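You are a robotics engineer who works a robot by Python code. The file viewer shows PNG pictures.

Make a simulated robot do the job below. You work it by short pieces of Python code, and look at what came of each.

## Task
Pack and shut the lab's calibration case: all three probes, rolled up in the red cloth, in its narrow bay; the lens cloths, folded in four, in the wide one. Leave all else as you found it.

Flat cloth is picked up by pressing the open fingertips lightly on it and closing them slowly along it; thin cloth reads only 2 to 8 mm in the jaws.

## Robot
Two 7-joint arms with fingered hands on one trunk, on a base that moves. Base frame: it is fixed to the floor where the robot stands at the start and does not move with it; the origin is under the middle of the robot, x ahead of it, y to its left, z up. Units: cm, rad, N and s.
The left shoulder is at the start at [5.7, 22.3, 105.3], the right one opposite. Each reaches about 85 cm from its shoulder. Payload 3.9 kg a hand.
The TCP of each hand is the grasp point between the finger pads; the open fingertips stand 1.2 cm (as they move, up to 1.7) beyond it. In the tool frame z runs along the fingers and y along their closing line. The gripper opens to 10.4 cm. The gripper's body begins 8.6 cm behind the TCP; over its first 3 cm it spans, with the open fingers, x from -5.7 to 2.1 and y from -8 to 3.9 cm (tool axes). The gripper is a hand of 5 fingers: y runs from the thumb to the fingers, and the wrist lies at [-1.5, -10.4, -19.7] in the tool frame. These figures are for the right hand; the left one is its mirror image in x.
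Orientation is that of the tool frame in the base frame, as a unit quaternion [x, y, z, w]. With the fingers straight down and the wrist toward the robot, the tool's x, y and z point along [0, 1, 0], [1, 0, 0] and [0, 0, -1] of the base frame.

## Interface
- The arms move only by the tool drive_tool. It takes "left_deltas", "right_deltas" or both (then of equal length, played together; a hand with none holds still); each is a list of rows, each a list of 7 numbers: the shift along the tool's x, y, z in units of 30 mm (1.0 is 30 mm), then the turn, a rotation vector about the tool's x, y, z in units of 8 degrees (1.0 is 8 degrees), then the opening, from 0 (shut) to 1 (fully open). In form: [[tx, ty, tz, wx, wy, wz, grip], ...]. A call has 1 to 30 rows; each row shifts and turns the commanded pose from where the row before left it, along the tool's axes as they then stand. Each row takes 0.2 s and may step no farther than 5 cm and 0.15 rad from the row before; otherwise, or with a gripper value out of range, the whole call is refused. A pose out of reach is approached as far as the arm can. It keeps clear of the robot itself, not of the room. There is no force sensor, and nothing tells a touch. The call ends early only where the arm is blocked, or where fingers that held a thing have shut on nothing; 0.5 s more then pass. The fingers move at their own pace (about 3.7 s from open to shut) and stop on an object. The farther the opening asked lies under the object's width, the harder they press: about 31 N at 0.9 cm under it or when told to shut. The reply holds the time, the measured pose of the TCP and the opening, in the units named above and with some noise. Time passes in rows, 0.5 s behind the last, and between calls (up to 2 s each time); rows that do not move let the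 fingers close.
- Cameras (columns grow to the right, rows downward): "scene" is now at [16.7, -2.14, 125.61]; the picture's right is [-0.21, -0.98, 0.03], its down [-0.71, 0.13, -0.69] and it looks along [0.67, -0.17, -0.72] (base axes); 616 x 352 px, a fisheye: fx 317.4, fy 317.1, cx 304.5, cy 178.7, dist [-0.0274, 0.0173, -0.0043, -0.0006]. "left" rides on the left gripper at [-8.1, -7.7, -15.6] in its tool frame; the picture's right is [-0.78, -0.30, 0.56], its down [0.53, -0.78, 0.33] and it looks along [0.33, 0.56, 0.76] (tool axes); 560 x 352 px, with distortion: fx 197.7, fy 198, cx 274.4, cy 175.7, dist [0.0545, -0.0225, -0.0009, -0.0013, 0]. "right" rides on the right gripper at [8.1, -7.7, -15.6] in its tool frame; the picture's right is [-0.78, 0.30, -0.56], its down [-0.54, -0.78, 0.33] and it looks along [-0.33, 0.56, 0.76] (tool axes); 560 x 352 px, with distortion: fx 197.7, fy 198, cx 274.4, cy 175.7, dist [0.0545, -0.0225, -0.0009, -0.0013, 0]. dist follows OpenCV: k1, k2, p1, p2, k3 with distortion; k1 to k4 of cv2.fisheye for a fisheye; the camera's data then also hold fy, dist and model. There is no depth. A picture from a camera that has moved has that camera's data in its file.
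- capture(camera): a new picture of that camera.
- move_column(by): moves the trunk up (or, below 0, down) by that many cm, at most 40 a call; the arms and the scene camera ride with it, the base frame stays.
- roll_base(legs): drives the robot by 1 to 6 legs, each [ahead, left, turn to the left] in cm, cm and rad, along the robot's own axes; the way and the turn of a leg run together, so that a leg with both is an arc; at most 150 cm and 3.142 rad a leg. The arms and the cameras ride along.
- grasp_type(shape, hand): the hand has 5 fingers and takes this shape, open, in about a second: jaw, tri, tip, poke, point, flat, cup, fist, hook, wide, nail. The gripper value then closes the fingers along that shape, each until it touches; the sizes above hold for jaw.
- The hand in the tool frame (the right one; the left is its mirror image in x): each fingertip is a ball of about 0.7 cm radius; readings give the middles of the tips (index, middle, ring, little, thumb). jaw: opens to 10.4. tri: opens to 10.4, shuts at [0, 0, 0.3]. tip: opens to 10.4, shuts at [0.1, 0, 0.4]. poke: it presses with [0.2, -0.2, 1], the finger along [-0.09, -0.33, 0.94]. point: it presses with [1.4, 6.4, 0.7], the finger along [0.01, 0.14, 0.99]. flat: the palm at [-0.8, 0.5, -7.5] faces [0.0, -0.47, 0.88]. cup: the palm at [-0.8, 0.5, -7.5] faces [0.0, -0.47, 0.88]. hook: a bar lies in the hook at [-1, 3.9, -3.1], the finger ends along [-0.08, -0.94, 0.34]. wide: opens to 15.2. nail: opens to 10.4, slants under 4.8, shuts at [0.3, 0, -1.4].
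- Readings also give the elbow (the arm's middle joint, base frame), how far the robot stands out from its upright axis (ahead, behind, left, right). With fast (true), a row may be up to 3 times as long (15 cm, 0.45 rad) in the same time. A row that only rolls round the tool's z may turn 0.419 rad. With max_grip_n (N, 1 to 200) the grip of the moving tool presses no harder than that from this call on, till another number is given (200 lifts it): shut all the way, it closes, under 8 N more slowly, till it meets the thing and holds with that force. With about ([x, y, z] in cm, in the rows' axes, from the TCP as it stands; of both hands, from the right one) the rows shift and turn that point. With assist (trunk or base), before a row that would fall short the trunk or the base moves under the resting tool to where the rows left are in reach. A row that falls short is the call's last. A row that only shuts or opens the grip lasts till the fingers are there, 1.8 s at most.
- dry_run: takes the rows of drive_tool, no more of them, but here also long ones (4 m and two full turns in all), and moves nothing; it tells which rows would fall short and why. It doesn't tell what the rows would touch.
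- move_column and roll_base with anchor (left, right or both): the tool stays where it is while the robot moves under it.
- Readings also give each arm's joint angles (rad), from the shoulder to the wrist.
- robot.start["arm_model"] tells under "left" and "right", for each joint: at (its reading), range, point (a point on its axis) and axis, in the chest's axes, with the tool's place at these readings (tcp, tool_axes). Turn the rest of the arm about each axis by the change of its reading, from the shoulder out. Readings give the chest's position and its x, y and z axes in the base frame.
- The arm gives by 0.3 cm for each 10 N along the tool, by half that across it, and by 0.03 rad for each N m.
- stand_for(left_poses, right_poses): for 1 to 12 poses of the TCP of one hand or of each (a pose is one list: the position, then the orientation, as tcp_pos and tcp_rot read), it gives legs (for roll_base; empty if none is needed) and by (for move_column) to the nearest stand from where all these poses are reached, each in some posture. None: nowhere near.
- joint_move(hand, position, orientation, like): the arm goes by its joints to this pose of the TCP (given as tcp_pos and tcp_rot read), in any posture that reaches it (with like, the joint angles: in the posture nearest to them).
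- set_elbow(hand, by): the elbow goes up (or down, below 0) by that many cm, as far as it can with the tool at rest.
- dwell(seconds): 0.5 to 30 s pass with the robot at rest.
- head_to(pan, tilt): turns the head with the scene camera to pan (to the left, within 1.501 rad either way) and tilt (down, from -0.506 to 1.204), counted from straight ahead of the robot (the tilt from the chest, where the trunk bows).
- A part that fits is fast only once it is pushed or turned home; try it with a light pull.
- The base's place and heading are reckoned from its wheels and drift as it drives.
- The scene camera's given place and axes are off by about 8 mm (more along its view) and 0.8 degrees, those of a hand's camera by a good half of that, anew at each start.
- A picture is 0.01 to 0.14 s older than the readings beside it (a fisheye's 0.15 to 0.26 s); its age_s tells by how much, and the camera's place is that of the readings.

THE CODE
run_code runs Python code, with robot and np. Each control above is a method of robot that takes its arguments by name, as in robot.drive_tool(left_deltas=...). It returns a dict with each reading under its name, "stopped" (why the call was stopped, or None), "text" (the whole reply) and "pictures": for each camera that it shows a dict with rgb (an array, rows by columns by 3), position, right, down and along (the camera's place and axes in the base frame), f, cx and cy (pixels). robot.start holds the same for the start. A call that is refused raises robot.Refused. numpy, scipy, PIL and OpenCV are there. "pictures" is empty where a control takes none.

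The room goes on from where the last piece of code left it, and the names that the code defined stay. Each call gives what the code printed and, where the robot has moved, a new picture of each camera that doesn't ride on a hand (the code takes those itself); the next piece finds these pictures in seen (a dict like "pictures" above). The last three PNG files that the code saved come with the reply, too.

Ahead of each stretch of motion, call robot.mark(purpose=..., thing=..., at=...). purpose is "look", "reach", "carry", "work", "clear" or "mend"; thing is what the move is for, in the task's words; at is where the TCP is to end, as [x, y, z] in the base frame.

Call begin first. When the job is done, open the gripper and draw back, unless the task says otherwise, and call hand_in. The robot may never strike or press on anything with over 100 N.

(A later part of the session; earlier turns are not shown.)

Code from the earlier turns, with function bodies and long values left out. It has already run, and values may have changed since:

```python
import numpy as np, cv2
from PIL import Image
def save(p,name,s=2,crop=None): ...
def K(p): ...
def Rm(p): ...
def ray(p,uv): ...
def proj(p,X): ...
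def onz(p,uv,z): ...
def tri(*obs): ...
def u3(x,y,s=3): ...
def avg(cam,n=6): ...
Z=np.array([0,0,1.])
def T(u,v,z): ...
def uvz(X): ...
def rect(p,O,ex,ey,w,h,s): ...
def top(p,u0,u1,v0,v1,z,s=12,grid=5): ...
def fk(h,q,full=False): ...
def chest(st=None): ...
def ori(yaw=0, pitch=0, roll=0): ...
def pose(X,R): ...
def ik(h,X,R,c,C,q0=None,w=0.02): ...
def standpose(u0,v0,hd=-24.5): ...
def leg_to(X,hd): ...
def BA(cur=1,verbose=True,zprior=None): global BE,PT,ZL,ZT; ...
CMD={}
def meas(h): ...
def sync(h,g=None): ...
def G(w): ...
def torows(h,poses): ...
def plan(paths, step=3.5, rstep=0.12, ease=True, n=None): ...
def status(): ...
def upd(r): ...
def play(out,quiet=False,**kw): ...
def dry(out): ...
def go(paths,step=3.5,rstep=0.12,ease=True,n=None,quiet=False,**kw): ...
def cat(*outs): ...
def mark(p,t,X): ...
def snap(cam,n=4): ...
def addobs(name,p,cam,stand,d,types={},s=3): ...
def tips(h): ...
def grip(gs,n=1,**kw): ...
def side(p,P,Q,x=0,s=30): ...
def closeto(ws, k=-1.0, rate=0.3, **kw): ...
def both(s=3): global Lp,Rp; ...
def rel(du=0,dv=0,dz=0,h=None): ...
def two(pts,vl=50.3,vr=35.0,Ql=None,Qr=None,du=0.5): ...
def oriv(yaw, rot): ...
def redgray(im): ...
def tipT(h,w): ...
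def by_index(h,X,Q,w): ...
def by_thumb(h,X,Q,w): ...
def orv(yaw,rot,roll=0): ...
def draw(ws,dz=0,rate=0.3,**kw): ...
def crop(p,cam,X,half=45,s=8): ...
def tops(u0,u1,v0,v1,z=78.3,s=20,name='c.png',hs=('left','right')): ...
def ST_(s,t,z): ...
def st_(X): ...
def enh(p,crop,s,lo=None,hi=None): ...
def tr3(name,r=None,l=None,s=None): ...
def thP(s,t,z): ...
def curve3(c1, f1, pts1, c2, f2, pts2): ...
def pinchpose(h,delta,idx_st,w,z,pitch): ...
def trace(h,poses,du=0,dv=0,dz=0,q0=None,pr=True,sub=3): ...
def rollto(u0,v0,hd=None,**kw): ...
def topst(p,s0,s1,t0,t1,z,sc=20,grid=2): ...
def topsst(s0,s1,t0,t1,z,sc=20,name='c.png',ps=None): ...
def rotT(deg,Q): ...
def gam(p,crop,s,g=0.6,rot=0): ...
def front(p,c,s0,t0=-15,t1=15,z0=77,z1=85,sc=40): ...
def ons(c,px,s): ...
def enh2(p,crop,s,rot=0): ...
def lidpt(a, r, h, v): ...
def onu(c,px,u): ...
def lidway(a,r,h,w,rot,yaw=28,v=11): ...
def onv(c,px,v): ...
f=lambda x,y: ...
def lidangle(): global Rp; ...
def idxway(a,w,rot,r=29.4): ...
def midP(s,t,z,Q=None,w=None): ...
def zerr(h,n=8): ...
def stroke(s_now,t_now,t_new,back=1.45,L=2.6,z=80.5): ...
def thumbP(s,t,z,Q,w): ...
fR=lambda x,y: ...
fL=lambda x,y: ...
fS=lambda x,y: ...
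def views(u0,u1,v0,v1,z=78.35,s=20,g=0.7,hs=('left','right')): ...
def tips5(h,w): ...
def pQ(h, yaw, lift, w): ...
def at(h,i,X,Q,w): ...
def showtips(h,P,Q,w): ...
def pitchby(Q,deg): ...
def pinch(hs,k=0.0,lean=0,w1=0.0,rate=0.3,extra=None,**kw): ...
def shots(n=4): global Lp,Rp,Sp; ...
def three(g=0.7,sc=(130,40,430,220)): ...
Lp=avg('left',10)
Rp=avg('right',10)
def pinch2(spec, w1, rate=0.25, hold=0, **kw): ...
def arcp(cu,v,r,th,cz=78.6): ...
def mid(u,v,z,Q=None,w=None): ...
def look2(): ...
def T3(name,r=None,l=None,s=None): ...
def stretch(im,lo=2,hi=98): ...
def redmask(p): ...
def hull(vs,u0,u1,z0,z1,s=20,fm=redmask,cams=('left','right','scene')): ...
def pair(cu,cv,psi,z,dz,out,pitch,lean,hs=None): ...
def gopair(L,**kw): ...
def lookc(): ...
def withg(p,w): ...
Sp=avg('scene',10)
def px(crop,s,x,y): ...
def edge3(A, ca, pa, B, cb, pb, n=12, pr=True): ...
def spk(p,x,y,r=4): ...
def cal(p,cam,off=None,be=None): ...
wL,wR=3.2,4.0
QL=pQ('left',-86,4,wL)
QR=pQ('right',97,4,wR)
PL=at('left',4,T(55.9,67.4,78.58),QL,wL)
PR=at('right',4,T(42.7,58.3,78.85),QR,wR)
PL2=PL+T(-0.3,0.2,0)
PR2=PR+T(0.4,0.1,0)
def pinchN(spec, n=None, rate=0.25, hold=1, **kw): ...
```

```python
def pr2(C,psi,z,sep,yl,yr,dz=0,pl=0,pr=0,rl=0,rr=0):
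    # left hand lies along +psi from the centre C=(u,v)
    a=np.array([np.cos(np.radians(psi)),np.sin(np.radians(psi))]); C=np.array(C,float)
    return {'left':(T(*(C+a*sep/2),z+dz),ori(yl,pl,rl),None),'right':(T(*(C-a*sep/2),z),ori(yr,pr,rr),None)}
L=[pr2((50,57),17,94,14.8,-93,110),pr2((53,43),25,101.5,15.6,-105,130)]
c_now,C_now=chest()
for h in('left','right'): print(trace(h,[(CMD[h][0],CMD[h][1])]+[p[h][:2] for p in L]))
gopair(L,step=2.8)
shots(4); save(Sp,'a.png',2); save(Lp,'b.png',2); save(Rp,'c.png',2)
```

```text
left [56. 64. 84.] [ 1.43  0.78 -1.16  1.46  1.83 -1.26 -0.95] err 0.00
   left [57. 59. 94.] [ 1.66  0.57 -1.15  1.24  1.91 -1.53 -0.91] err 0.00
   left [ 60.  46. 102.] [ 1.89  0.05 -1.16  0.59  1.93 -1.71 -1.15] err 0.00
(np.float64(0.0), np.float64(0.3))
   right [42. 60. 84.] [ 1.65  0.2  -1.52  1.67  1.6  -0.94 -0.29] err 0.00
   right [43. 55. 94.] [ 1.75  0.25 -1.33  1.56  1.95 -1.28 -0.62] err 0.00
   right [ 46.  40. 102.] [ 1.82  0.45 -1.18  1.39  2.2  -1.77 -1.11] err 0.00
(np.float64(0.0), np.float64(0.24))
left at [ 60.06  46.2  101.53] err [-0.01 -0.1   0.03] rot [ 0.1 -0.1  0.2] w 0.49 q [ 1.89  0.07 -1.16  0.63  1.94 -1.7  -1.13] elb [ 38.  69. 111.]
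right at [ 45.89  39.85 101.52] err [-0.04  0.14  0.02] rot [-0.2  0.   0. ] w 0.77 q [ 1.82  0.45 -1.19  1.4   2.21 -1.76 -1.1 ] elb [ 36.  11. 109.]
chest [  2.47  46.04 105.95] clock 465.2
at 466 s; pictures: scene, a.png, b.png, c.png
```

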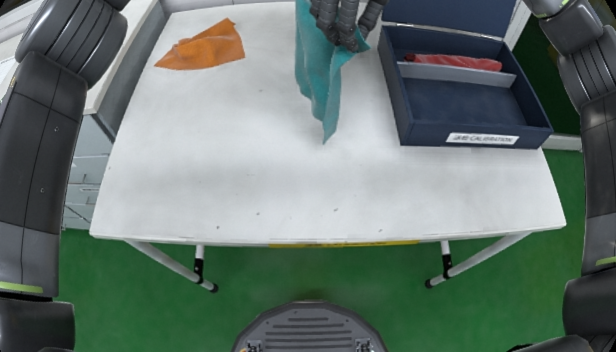

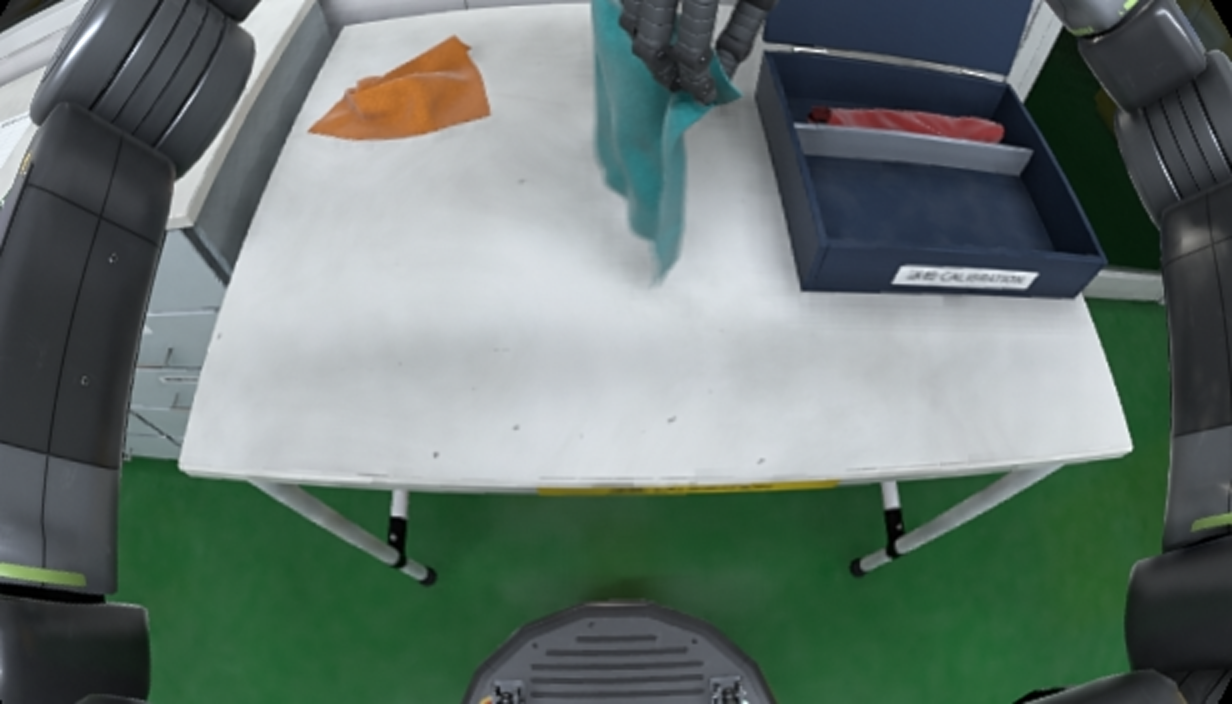

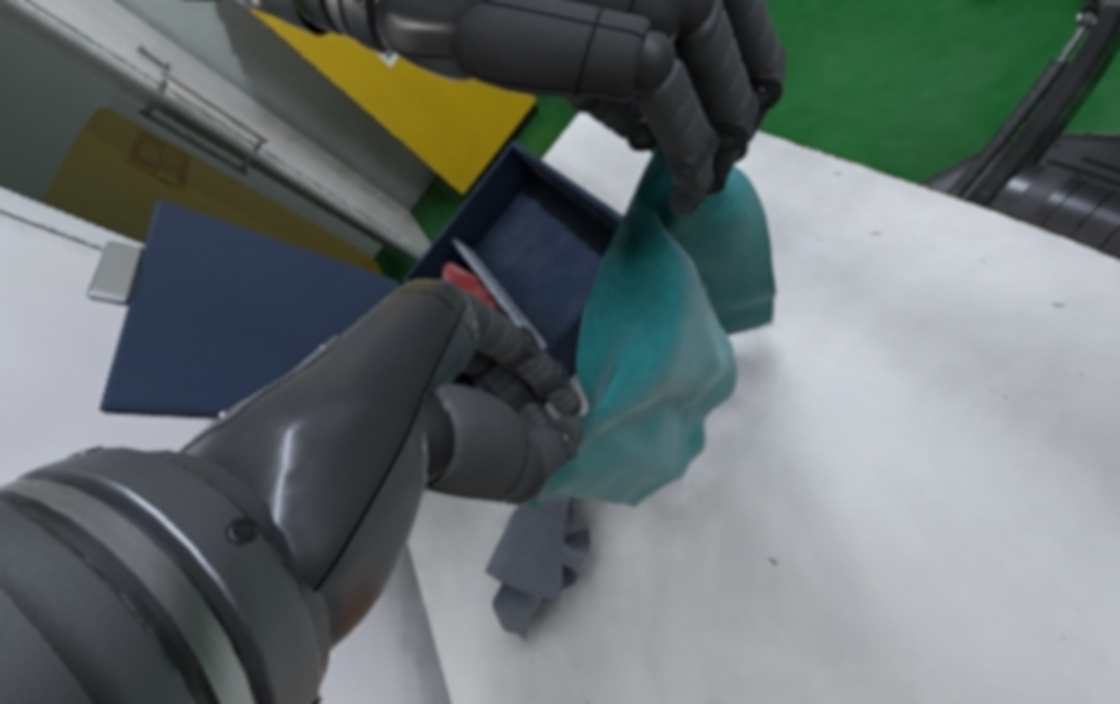

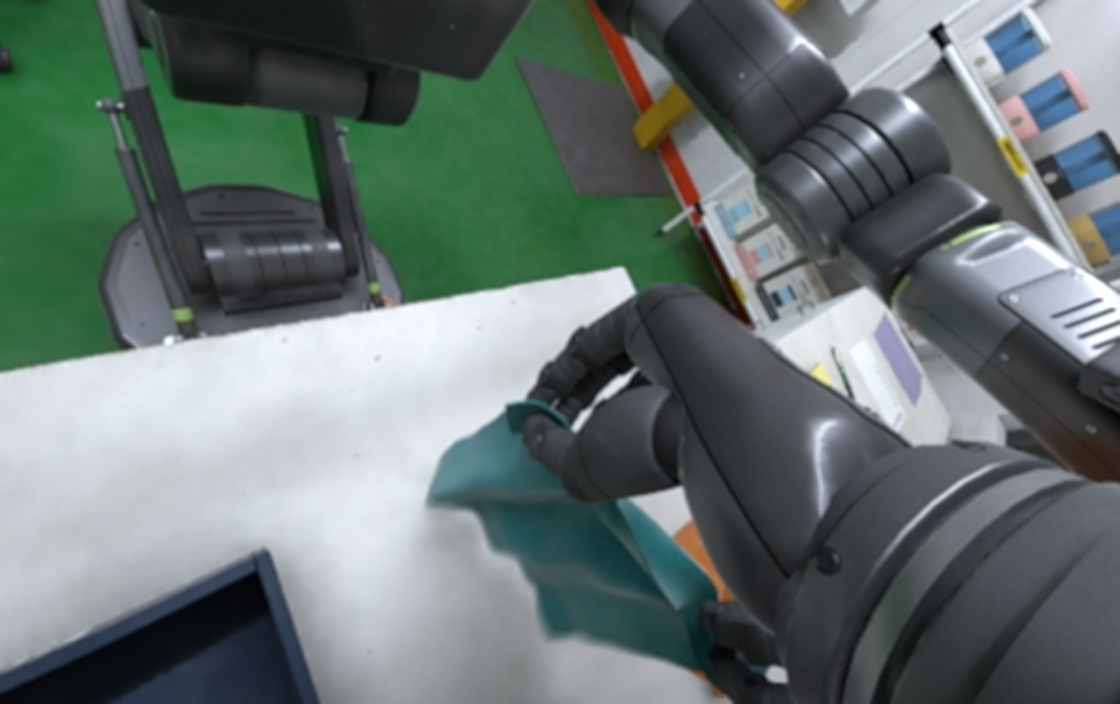

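```python
shots(4)
Image.fromarray(gam(Lp,(250,60,410,270),5,0.7)).save('a.png')
Image.fromarray(gam(Rp,(200,170,400,352),5,0.7)).save('b.png')
Image.fromarray(gam(Sp,(270,0,400,160),6,0.8)).save('c.png')
```

```text
at 468 s; pictures: a.png, b.png, c.png
```

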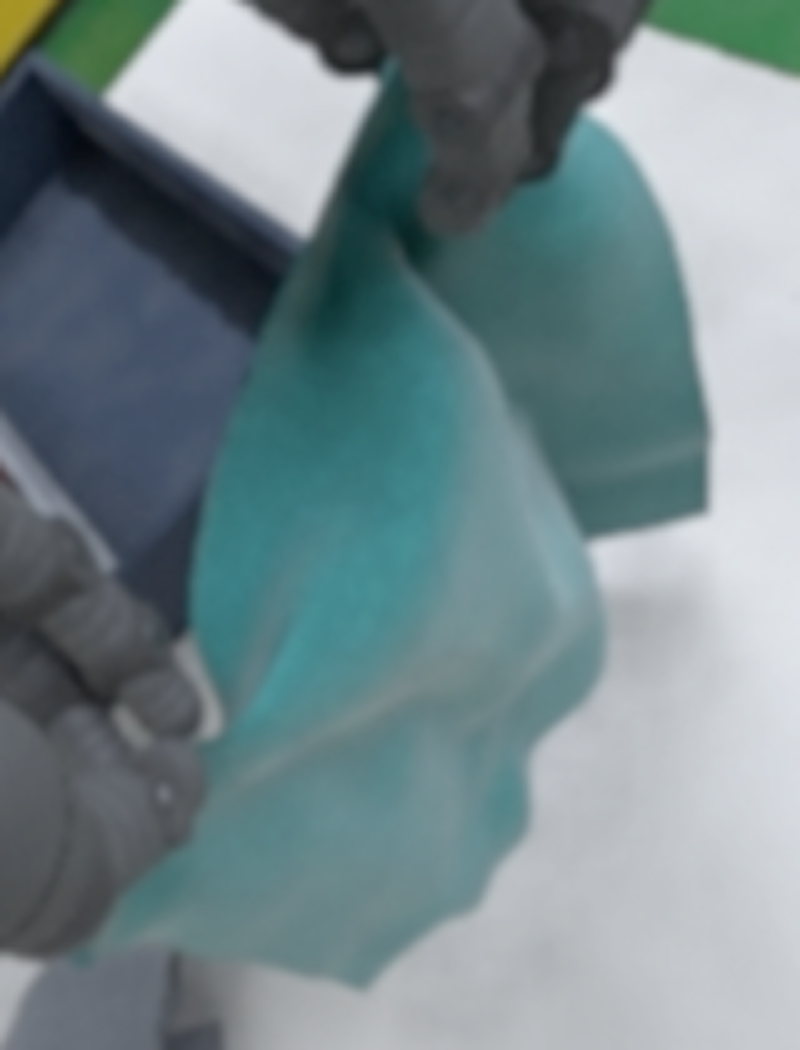

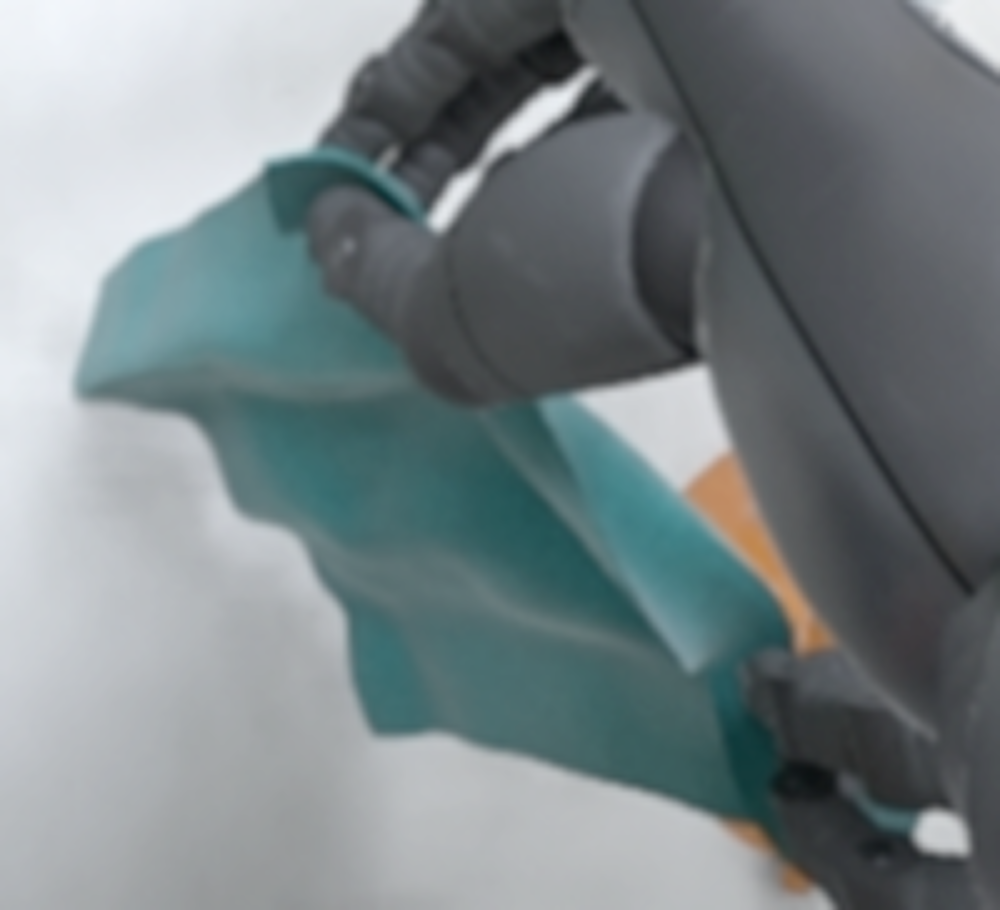

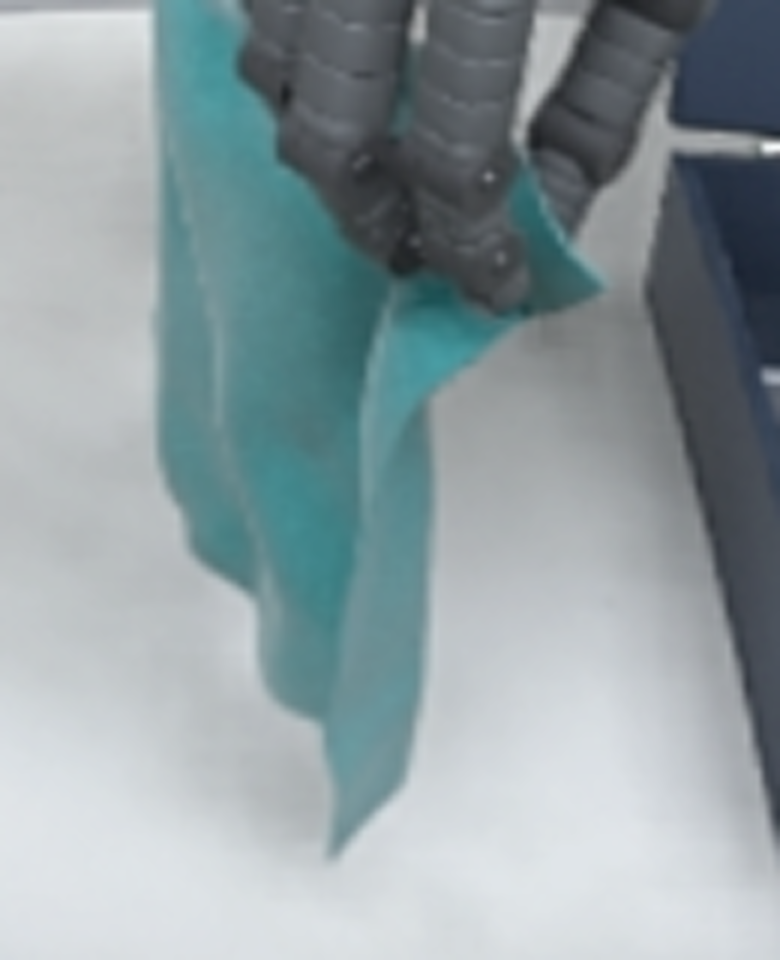

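```python
cL,cR,cS=(250,60),(200,170),(270,0)
b1=T3('near bottom',px(cR,5,78,390),px(cL,5,708,512),px(cS,6,333,858))
b2=T3('far bottom',px(cR,5,375,732),px(cL,5,365,990))
print(np.linalg.norm(b1-b2))
n1=T3('N tip',px(cR,5,266,165),None,px(cS,6,603,290))
k1=T3('kink',px(cR,5,690,672),px(cL,5,190,600))
e=edge3(Rp,'right',[px(cR,5,*q) for q in[(485,415),(550,505),(620,590),(690,672),(750,645)]],Lp,'left',[px(cL,5,*q) for q in[(385,65),(320,210),(255,350),(205,490),(190,600),(222,735)]],8)
for h in('left','right'): print(uvz(tips(h)).round(1).tolist())
```

```text
near bottom [46.97 41.96 78.7 ] [12.0, 10.6, 3.7]
far bottom [65.99 46.64 79.57] [1.7, 1.5]
19.600178133671207
N tip [ 44.4   38.36 101.25] [2.0, 1.6]
kink [ 57.83  43.69 100.78] [2.0, 1.6]
    [ 50.6  40.5 102. ] [0.1, 0.1] 0.27
    [ 51.8  40.9 101.8] [0.1, 0.1] 0.36
    [ 52.9  41.2 101.7] [0.1, 0.1] 0.44
    [ 54.1  41.8 101.6] [0.1, 0.1] 0.53
    [ 55.4  42.4 101.4] [0.1, 0.1] 0.62
    [ 56.9  43.2 100.9] [0.1, 0.1] 0.74
    [59.4 45.6 99. ] [0.5, 0.4] 1.0
    [ 59.1  46.3 100.2] [0.7, 0.6] 1.0
[[59.1, 45.4, 101.2], [61.0, 45.3, 101.3], [62.6, 45.2, 101.5], [64.0, 44.5, 102.7], [59.9, 46.6, 101.5]]
[[44.7, 40.5, 101.1], [46.1, 41.3, 101.3], [47.6, 42.2, 101.4], [48.7, 43.2, 102.7], [46.0, 39.5, 101.5]]
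at 468 s; pictures: none, as the robot has not moved
```

```python
print(uvz(T3('near bottom',None,px(cL,5,708,512),px(cS,6,333,858))))
def Dv(psi): return np.array([-np.sin(np.radians(psi)),np.cos(np.radians(psi))])
C0=np.array([53,43.]); D=Dv(18)
L=[pr2(C0+D*3.5,25,99.5,16.0,-105,130),pr2(C0+D*10,24,93.5,16.3,-105,130),pr2(C0+D*15,23,89,16.3,-105,130),pr2(C0+D*19.5,22,87.3,16.3,-105,130)]
c_now,C_now=chest()
for h in('left','right'): print(trace(h,[(CMD[h][0],CMD[h][1])]+[p[h][:2] for p in L],pr=False))
gopair(L,step=1.8)
shots(4); views(32,68,38,74,78.35,26,0.8)
```

```text
near bottom [45.53 42.58 80.03] [0.0, 0.0]
[45.53 42.58 80.03]
(np.float64(0.0), np.float64(0.3))
(np.float64(0.0), np.float64(0.25))
left at [54.48 64.57 87.36] err [-0.05 -0.03  0.06] rot [-0.1 -0.2  0.2] w 0.49 q [ 1.53  0.69 -1.15  1.3   1.95 -1.58 -1.2 ] elb [ 32.  88. 101.]
right at [39.36 58.53 87.29] err [-0.06  0.04 -0.01] rot [-0.3 -0.   0. ] w 0.77 q [ 1.63  0.09 -1.38  1.48  1.96 -1.34 -0.93] elb [ 39.  23. 102.]
chest [  2.41  46.22 105.99] clock 473.1
at 473 s; pictures: scene, a.png, b.png, c.png
```

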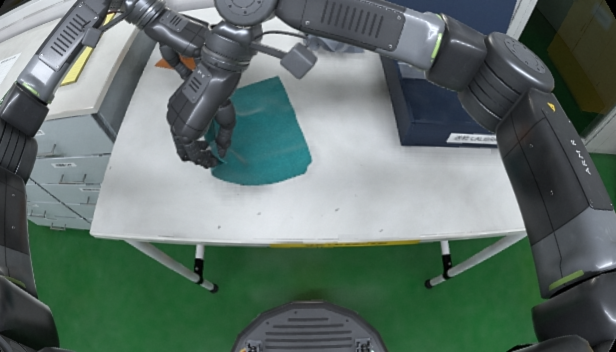

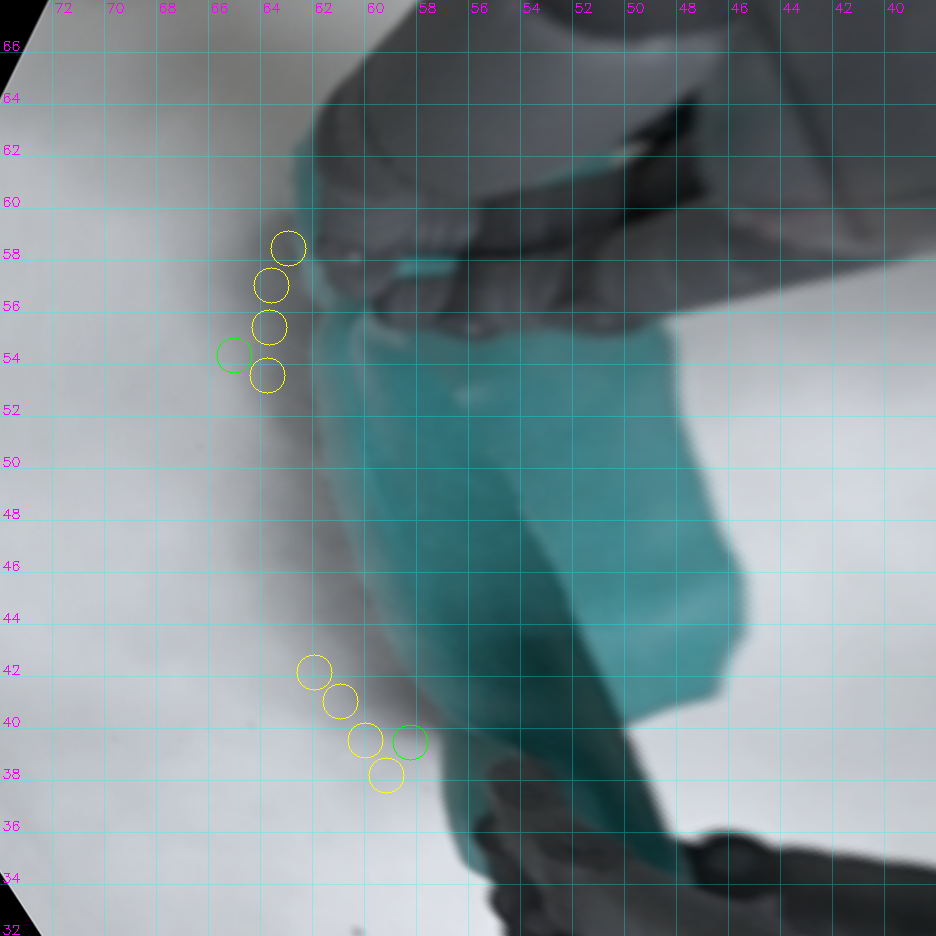

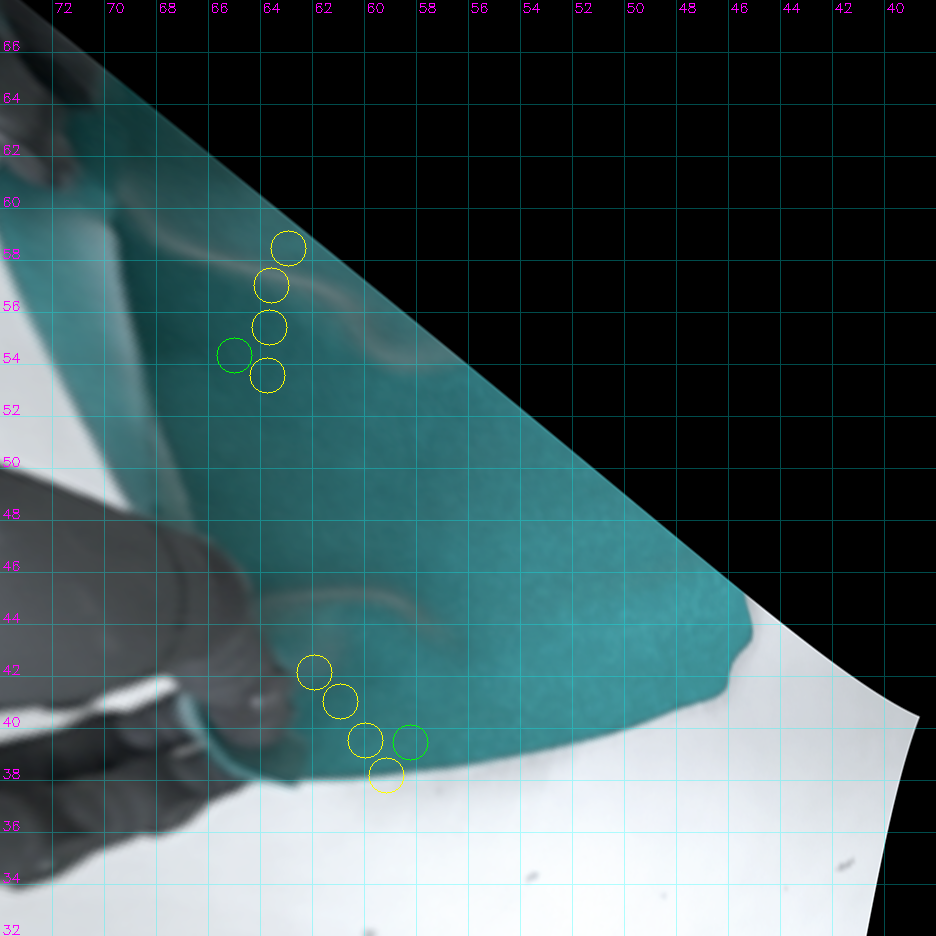

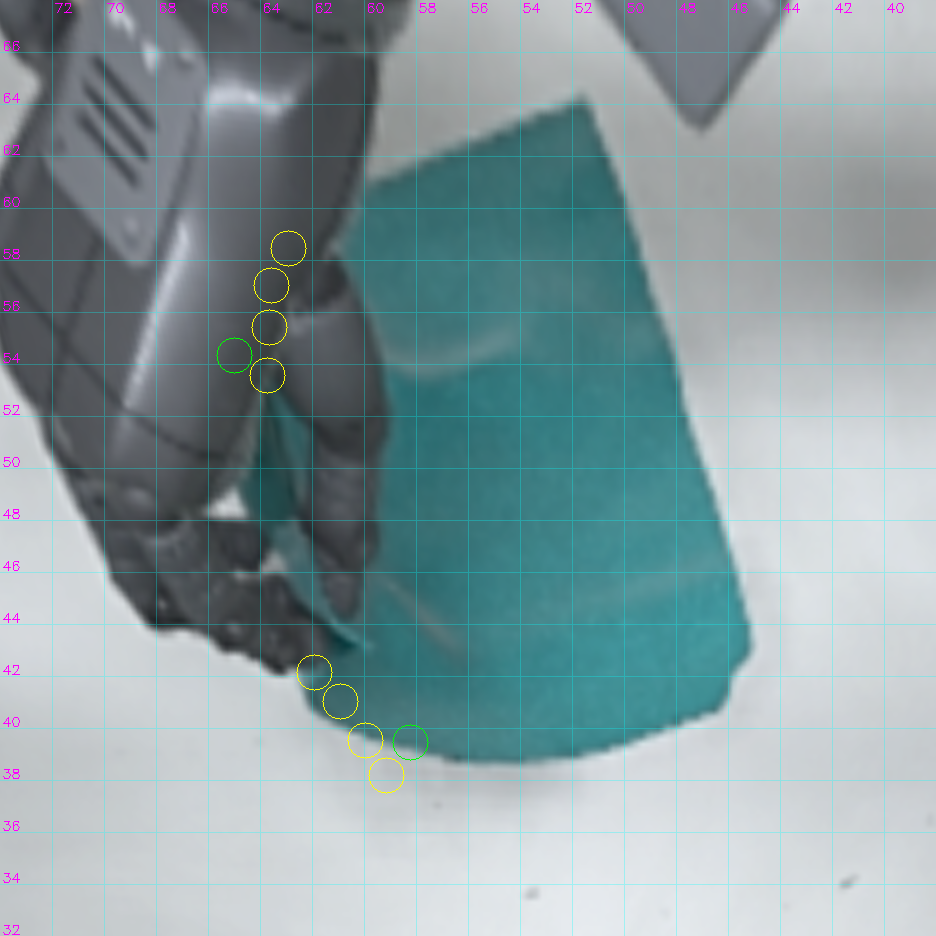

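```python
B1=np.array([41.4,44.6]); psi=16.8; ea=np.array([np.cos(np.radians(psi)),np.sin(np.radians(psi))]); D=Dv(psi)
def cp(a,s,h): return T(*(B1+ea*a+D*s),78.1+h)
def sl(X): x=uvz(X); return np.array([(x[:2]-B1)@ea,(x[:2]-B1)@D,x[2]-78.1]).round(2)
print(sl(CMD['right'][0]),sl(CMD['left'][0]))
Rw=[(cp(1.8,11,10.0),ori(128,5),None),(cp(1.7,6.5,7.2),ori(126,14),None),(cp(1.6,3.6,4.3),ori(124,22),None),(cp(1.6,2.2,2.5),ori(122,26),None)]
Lw=[(cp(18.3,12.3,9.6),ori(-108,0),None),(cp(18.4,7.8,7.0),ori(-111,0),None),(cp(18.4,4.9,4.3),ori(-114,0),None),(cp(18.4,3.5,2.6),pQ('left',-116,4,wL),None)]
c_now,C_now=chest()
print(trace('right',[(CMD['right'][0],CMD['right'][1])]+[p[:2] for p in Rw])); print(trace('left',[(CMD['left'][0],CMD['left'][1])]+[p[:2] for p in Lw]))
# place of the right wrist and camera at the end, against the case (u>46.2, v<28.5, z<85)
p,R,_=Rw[-1]; print(uvz(p+R@np.array([-1.5,-10.4,-19.7])),uvz(p+R@np.array([8.1,-7.7,-15.6])),uvz(p+R@np.array([0,-8,-8.6])))
```

```text
[ 2.12 13.87  9.2 ] [18.35 15.35  9.2 ]
   right [39. 58. 87.] [ 1.63  0.1  -1.38  1.47  1.96 -1.34 -0.94] err 0.00
   right [40. 56. 88.] [ 1.59  0.21 -1.33  1.53  2.01 -1.33 -0.96] err 0.00
   right [41. 51. 85.] [ 1.45  0.36 -1.27  1.55  2.08 -1.32 -1.11] err 0.00
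   right [42. 49. 82.] [ 1.32  0.45 -1.22  1.51  2.15 -1.32 -1.26] err 0.00
   right [42. 47. 81.] [ 1.25  0.49 -1.2   1.48  2.19 -1.31 -1.34] err 0.00
(np.float64(0.0), np.float64(0.5))
   left [55. 65. 87.] [ 1.53  0.68 -1.15  1.29  1.95 -1.59 -1.21] err 0.00
   left [55. 62. 88.] [ 1.55  0.59 -1.16  1.22  1.94 -1.61 -1.23] err 0.00
   left [57. 57. 85.] [ 1.54  0.46 -1.19  1.1   1.91 -1.58 -1.29] err 0.00
   left [58. 55. 82.] [ 1.52  0.36 -1.22  0.99  1.88 -1.57 -1.38] err 0.00
   left [58. 53. 81.] [ 1.48  0.35 -1.2   0.99  1.88 -1.51 -1.46] err 0.00
(np.float64(0.0), np.float64(0.4))
[53.1  32.71 93.75] [42.72 31.21 91.25] [48.1  37.87 84.82]
at 473 s; pictures: none, as the robot has not moved
```

```python
Rw[0]=(cp(1.9,10.6,9.0),ori(128,5),None); Lw[0]=(cp(18.3,12.0,8.8),ori(-108,0),None)
go({'right':Rw,'left':Lw},step=1.6)
shots(4); views(34,68,38,68,78.5,28,0.8)
```

```text
left at [57.96 53.31 80.75] err [-0.04  0.04  0.05] rot [ 0.2 -0.2  0.1] w 0.49 q [ 1.48  0.37 -1.2   1.02  1.88 -1.5  -1.44] elb [36. 78. 98.]
right at [42.26 47.08 80.65] err [-0.04 -0.08  0.05] rot [ 0.1 -0.   0. ] w 0.73 q [ 1.26  0.5  -1.21  1.5   2.2  -1.3  -1.34] elb [33. 10. 92.]
chest [  2.45  46.09 105.94] clock 476.3
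at 476 s; pictures: scene, a.png, b.png, c.png
```

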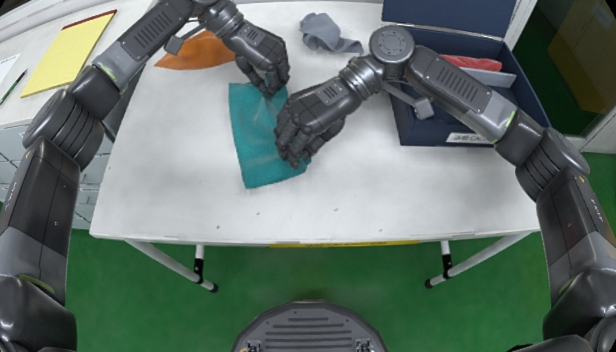

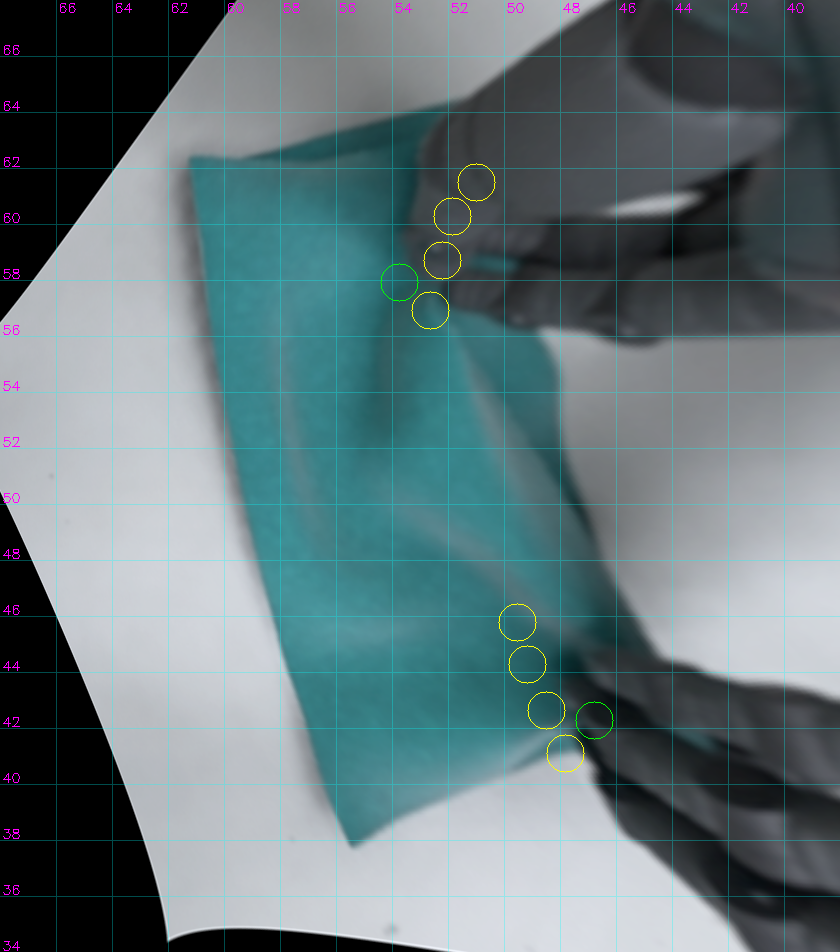

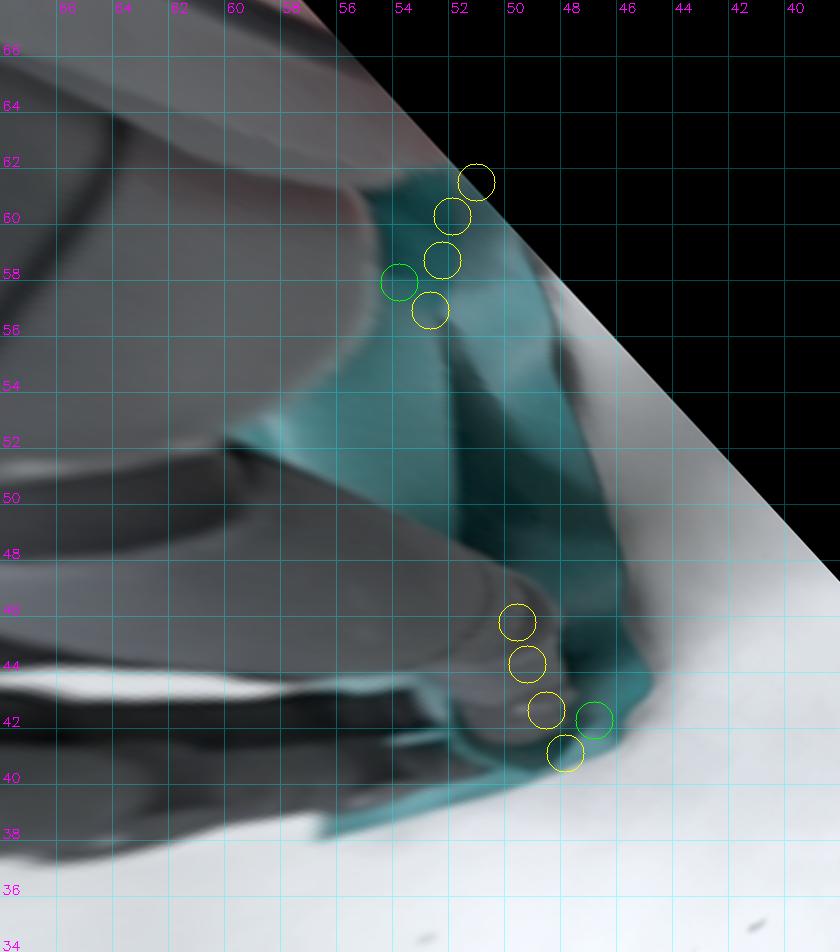

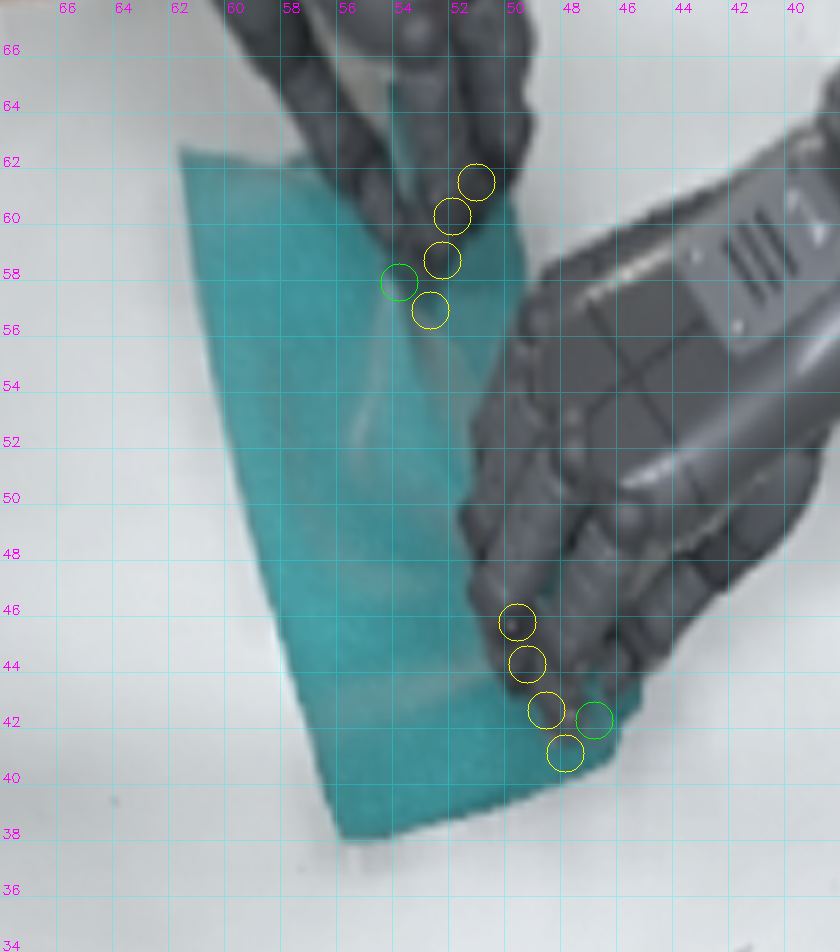

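```python
Image.fromarray(gam(Lp,(200,90,420,330),4.5,0.7)).save('a.png')
Image.fromarray(gam(Rp,(220,150,420,352),5,0.7)).save('b.png')
Image.fromarray(gam(Sp,(215,55,335,195),7,0.8)).save('c.png')
```

```text
at 476 s; pictures: a.png, b.png, c.png
```

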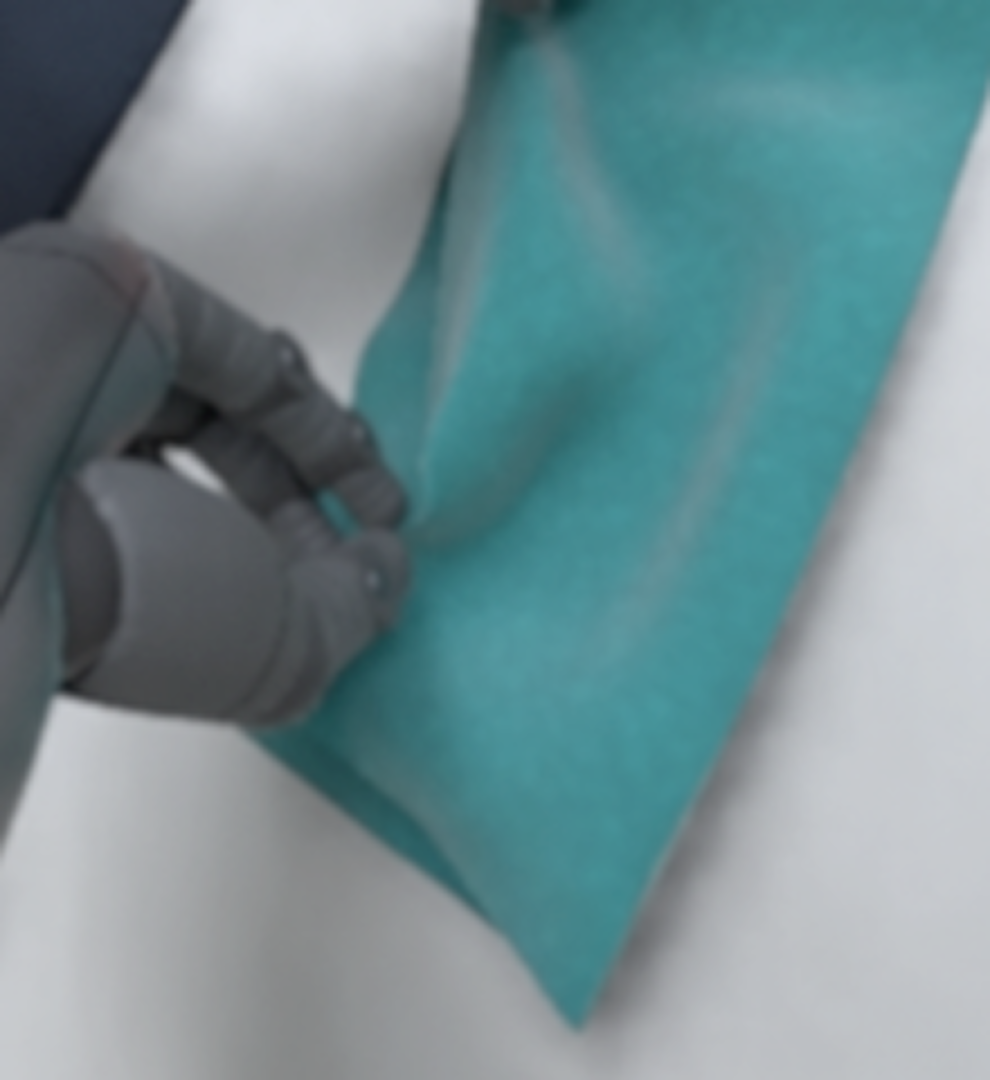

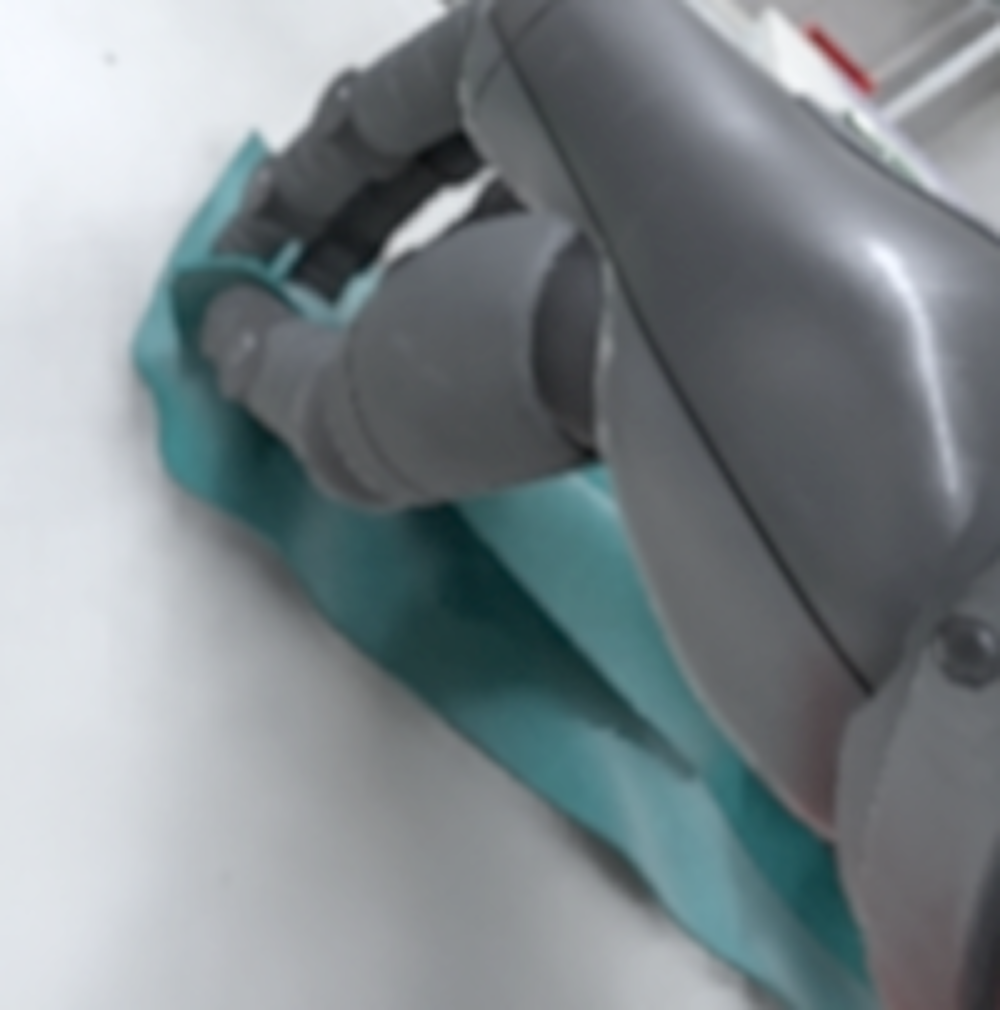

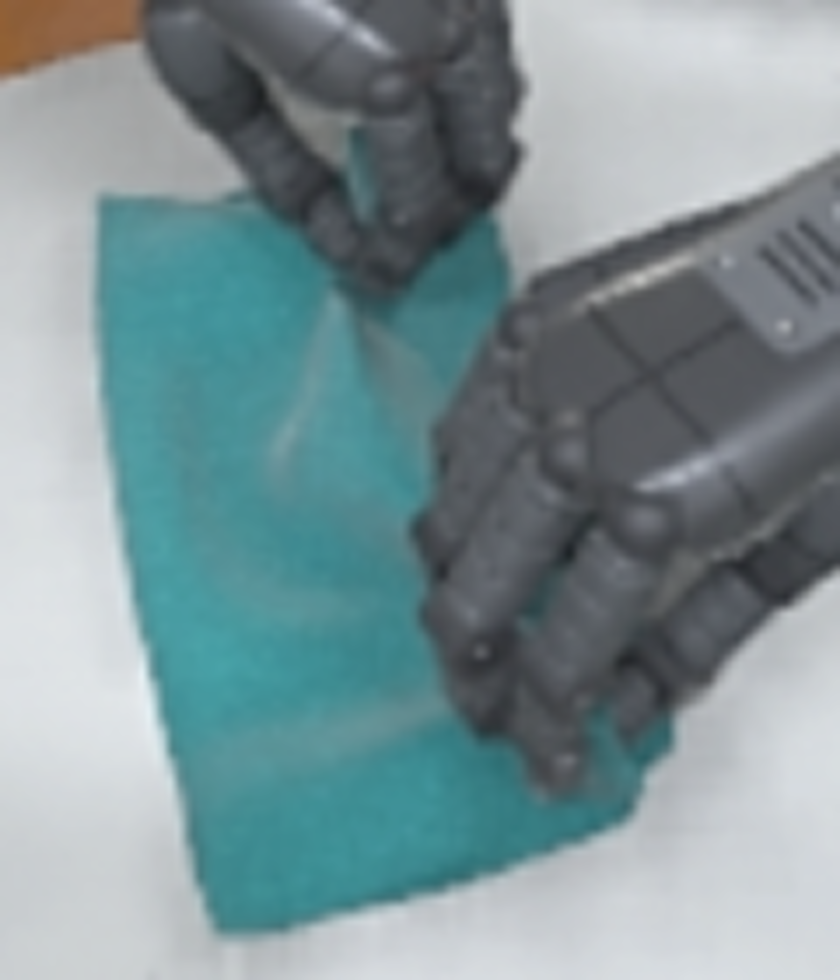

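```python
QLd=pQ('left',-116,4,1.5)
pl=cp(18.5,3.2,1.2); pr_=cp(1.6,1.7,1.55)
showtips('left',pl,QLd,0.5); showtips('right',pr_,ori(122,26),0.75)
go({'left':[(pl,QLd,None)],'right':[(pr_,ori(122,26),None)]},n=3,quiet=True)
CMDL,CMDR=list(CMD['left']),list(CMD['right'])
out={'left':[],'right':[]}; n=7
for i in range(1,n+1):
    w=0.6+(3.2-0.6)*i/n
    y=QLd[:,1].copy(); y[2]=0; y/=np.linalg.norm(y); out['left'].append((pl+y*(w-0.5)/2-Z*0.15*min(1,i/2),QLd,G(w)))
    R=ori(122,26-20*i/n); w2=0.8+(3.6-0.8)*i/n
    Xi=pr_+ori(122,26)@tips5('right',0.75)[0]; Xi=Xi+Z*(79.55-Xi[2])*i/n-T(*D,0)*0.8*i/n
    out['right'].append((at('right',0,Xi,R,w2),R,G(w2)))
showtips('left',*out['left'][-1][:2],3.2); showtips('right',*out['right'][-1][:2],3.6); showtips('right',*out['right'][3][:2],2.4)
```

```text
left [58.19 53.01 79.3 ] [[57.2, 52.4, 78.9], [58.8, 51.6, 79.0], [60.2, 50.9, 79.5], [61.4, 50.2, 80.9], [58.6, 53.9, 79.0]]
right [42.44 46.69 79.65] [[41.3, 47.3, 79.8], [42.8, 48.3, 79.8], [44.2, 49.0, 80.1], [45.6, 49.5, 81.3], [42.9, 45.9, 78.9]]
left [57.59 51.8  79.15] [[56.1, 50.0, 78.8], [57.6, 49.2, 79.0], [59.0, 48.5, 79.4], [60.2, 47.7, 80.8], [58.6, 53.9, 78.7]]
right [43.41 44.75 79.69] [[41.6, 46.6, 79.6], [43.0, 47.5, 79.6], [44.4, 48.4, 79.9], [45.6, 49.2, 81.2], [44.8, 42.6, 79.1]]
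right [43.   45.58 79.55] [[41.5, 46.9, 79.6], [42.9, 47.8, 79.6], [44.3, 48.6, 80.0], [45.6, 49.4, 81.3], [44.0, 44.0, 78.8]]
at 478 s; pictures: scene
```

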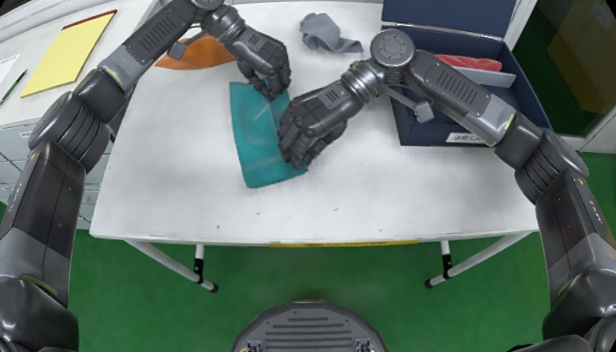

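```python
rr=[]
for (P,R,g) in out['right']:
    zt=(P+R@tips5('right',g*10.4)[4])[2]; rr.append((P+Z*max(0,79.25-zt),R,g))
out['right']=rr
play(out)
shots(4)
Image.fromarray(gam(Lp,(200,90,420,330),4.5,0.7)).save('a.png')
Image.fromarray(gam(Rp,(220,150,420,352),5,0.7)).save('b.png')
Image.fromarray(gam(Sp,(215,55,335,195),7,0.8)).save('c.png')
```

```text
left at [57.54 51.75 79.39] err [-0.05 -0.05  0.24] rot [ 0.5 -0.2  0.1] w 3.67 q [ 1.45  0.34 -1.19  1.02  1.87 -1.48 -1.44] elb [36. 78. 97.]
right at [43.32 44.73 79.86] err [-0.09 -0.02  0.06] rot [ 0.1 -0.   0.1] w 3.47 q [ 1.43  0.5  -1.34  1.6   1.97 -1.3  -1.14] elb [34. 10. 97.]
chest [  2.41  46.07 105.87] clock 480.0
at 480 s; pictures: scene, a.png, b.png, c.png
```

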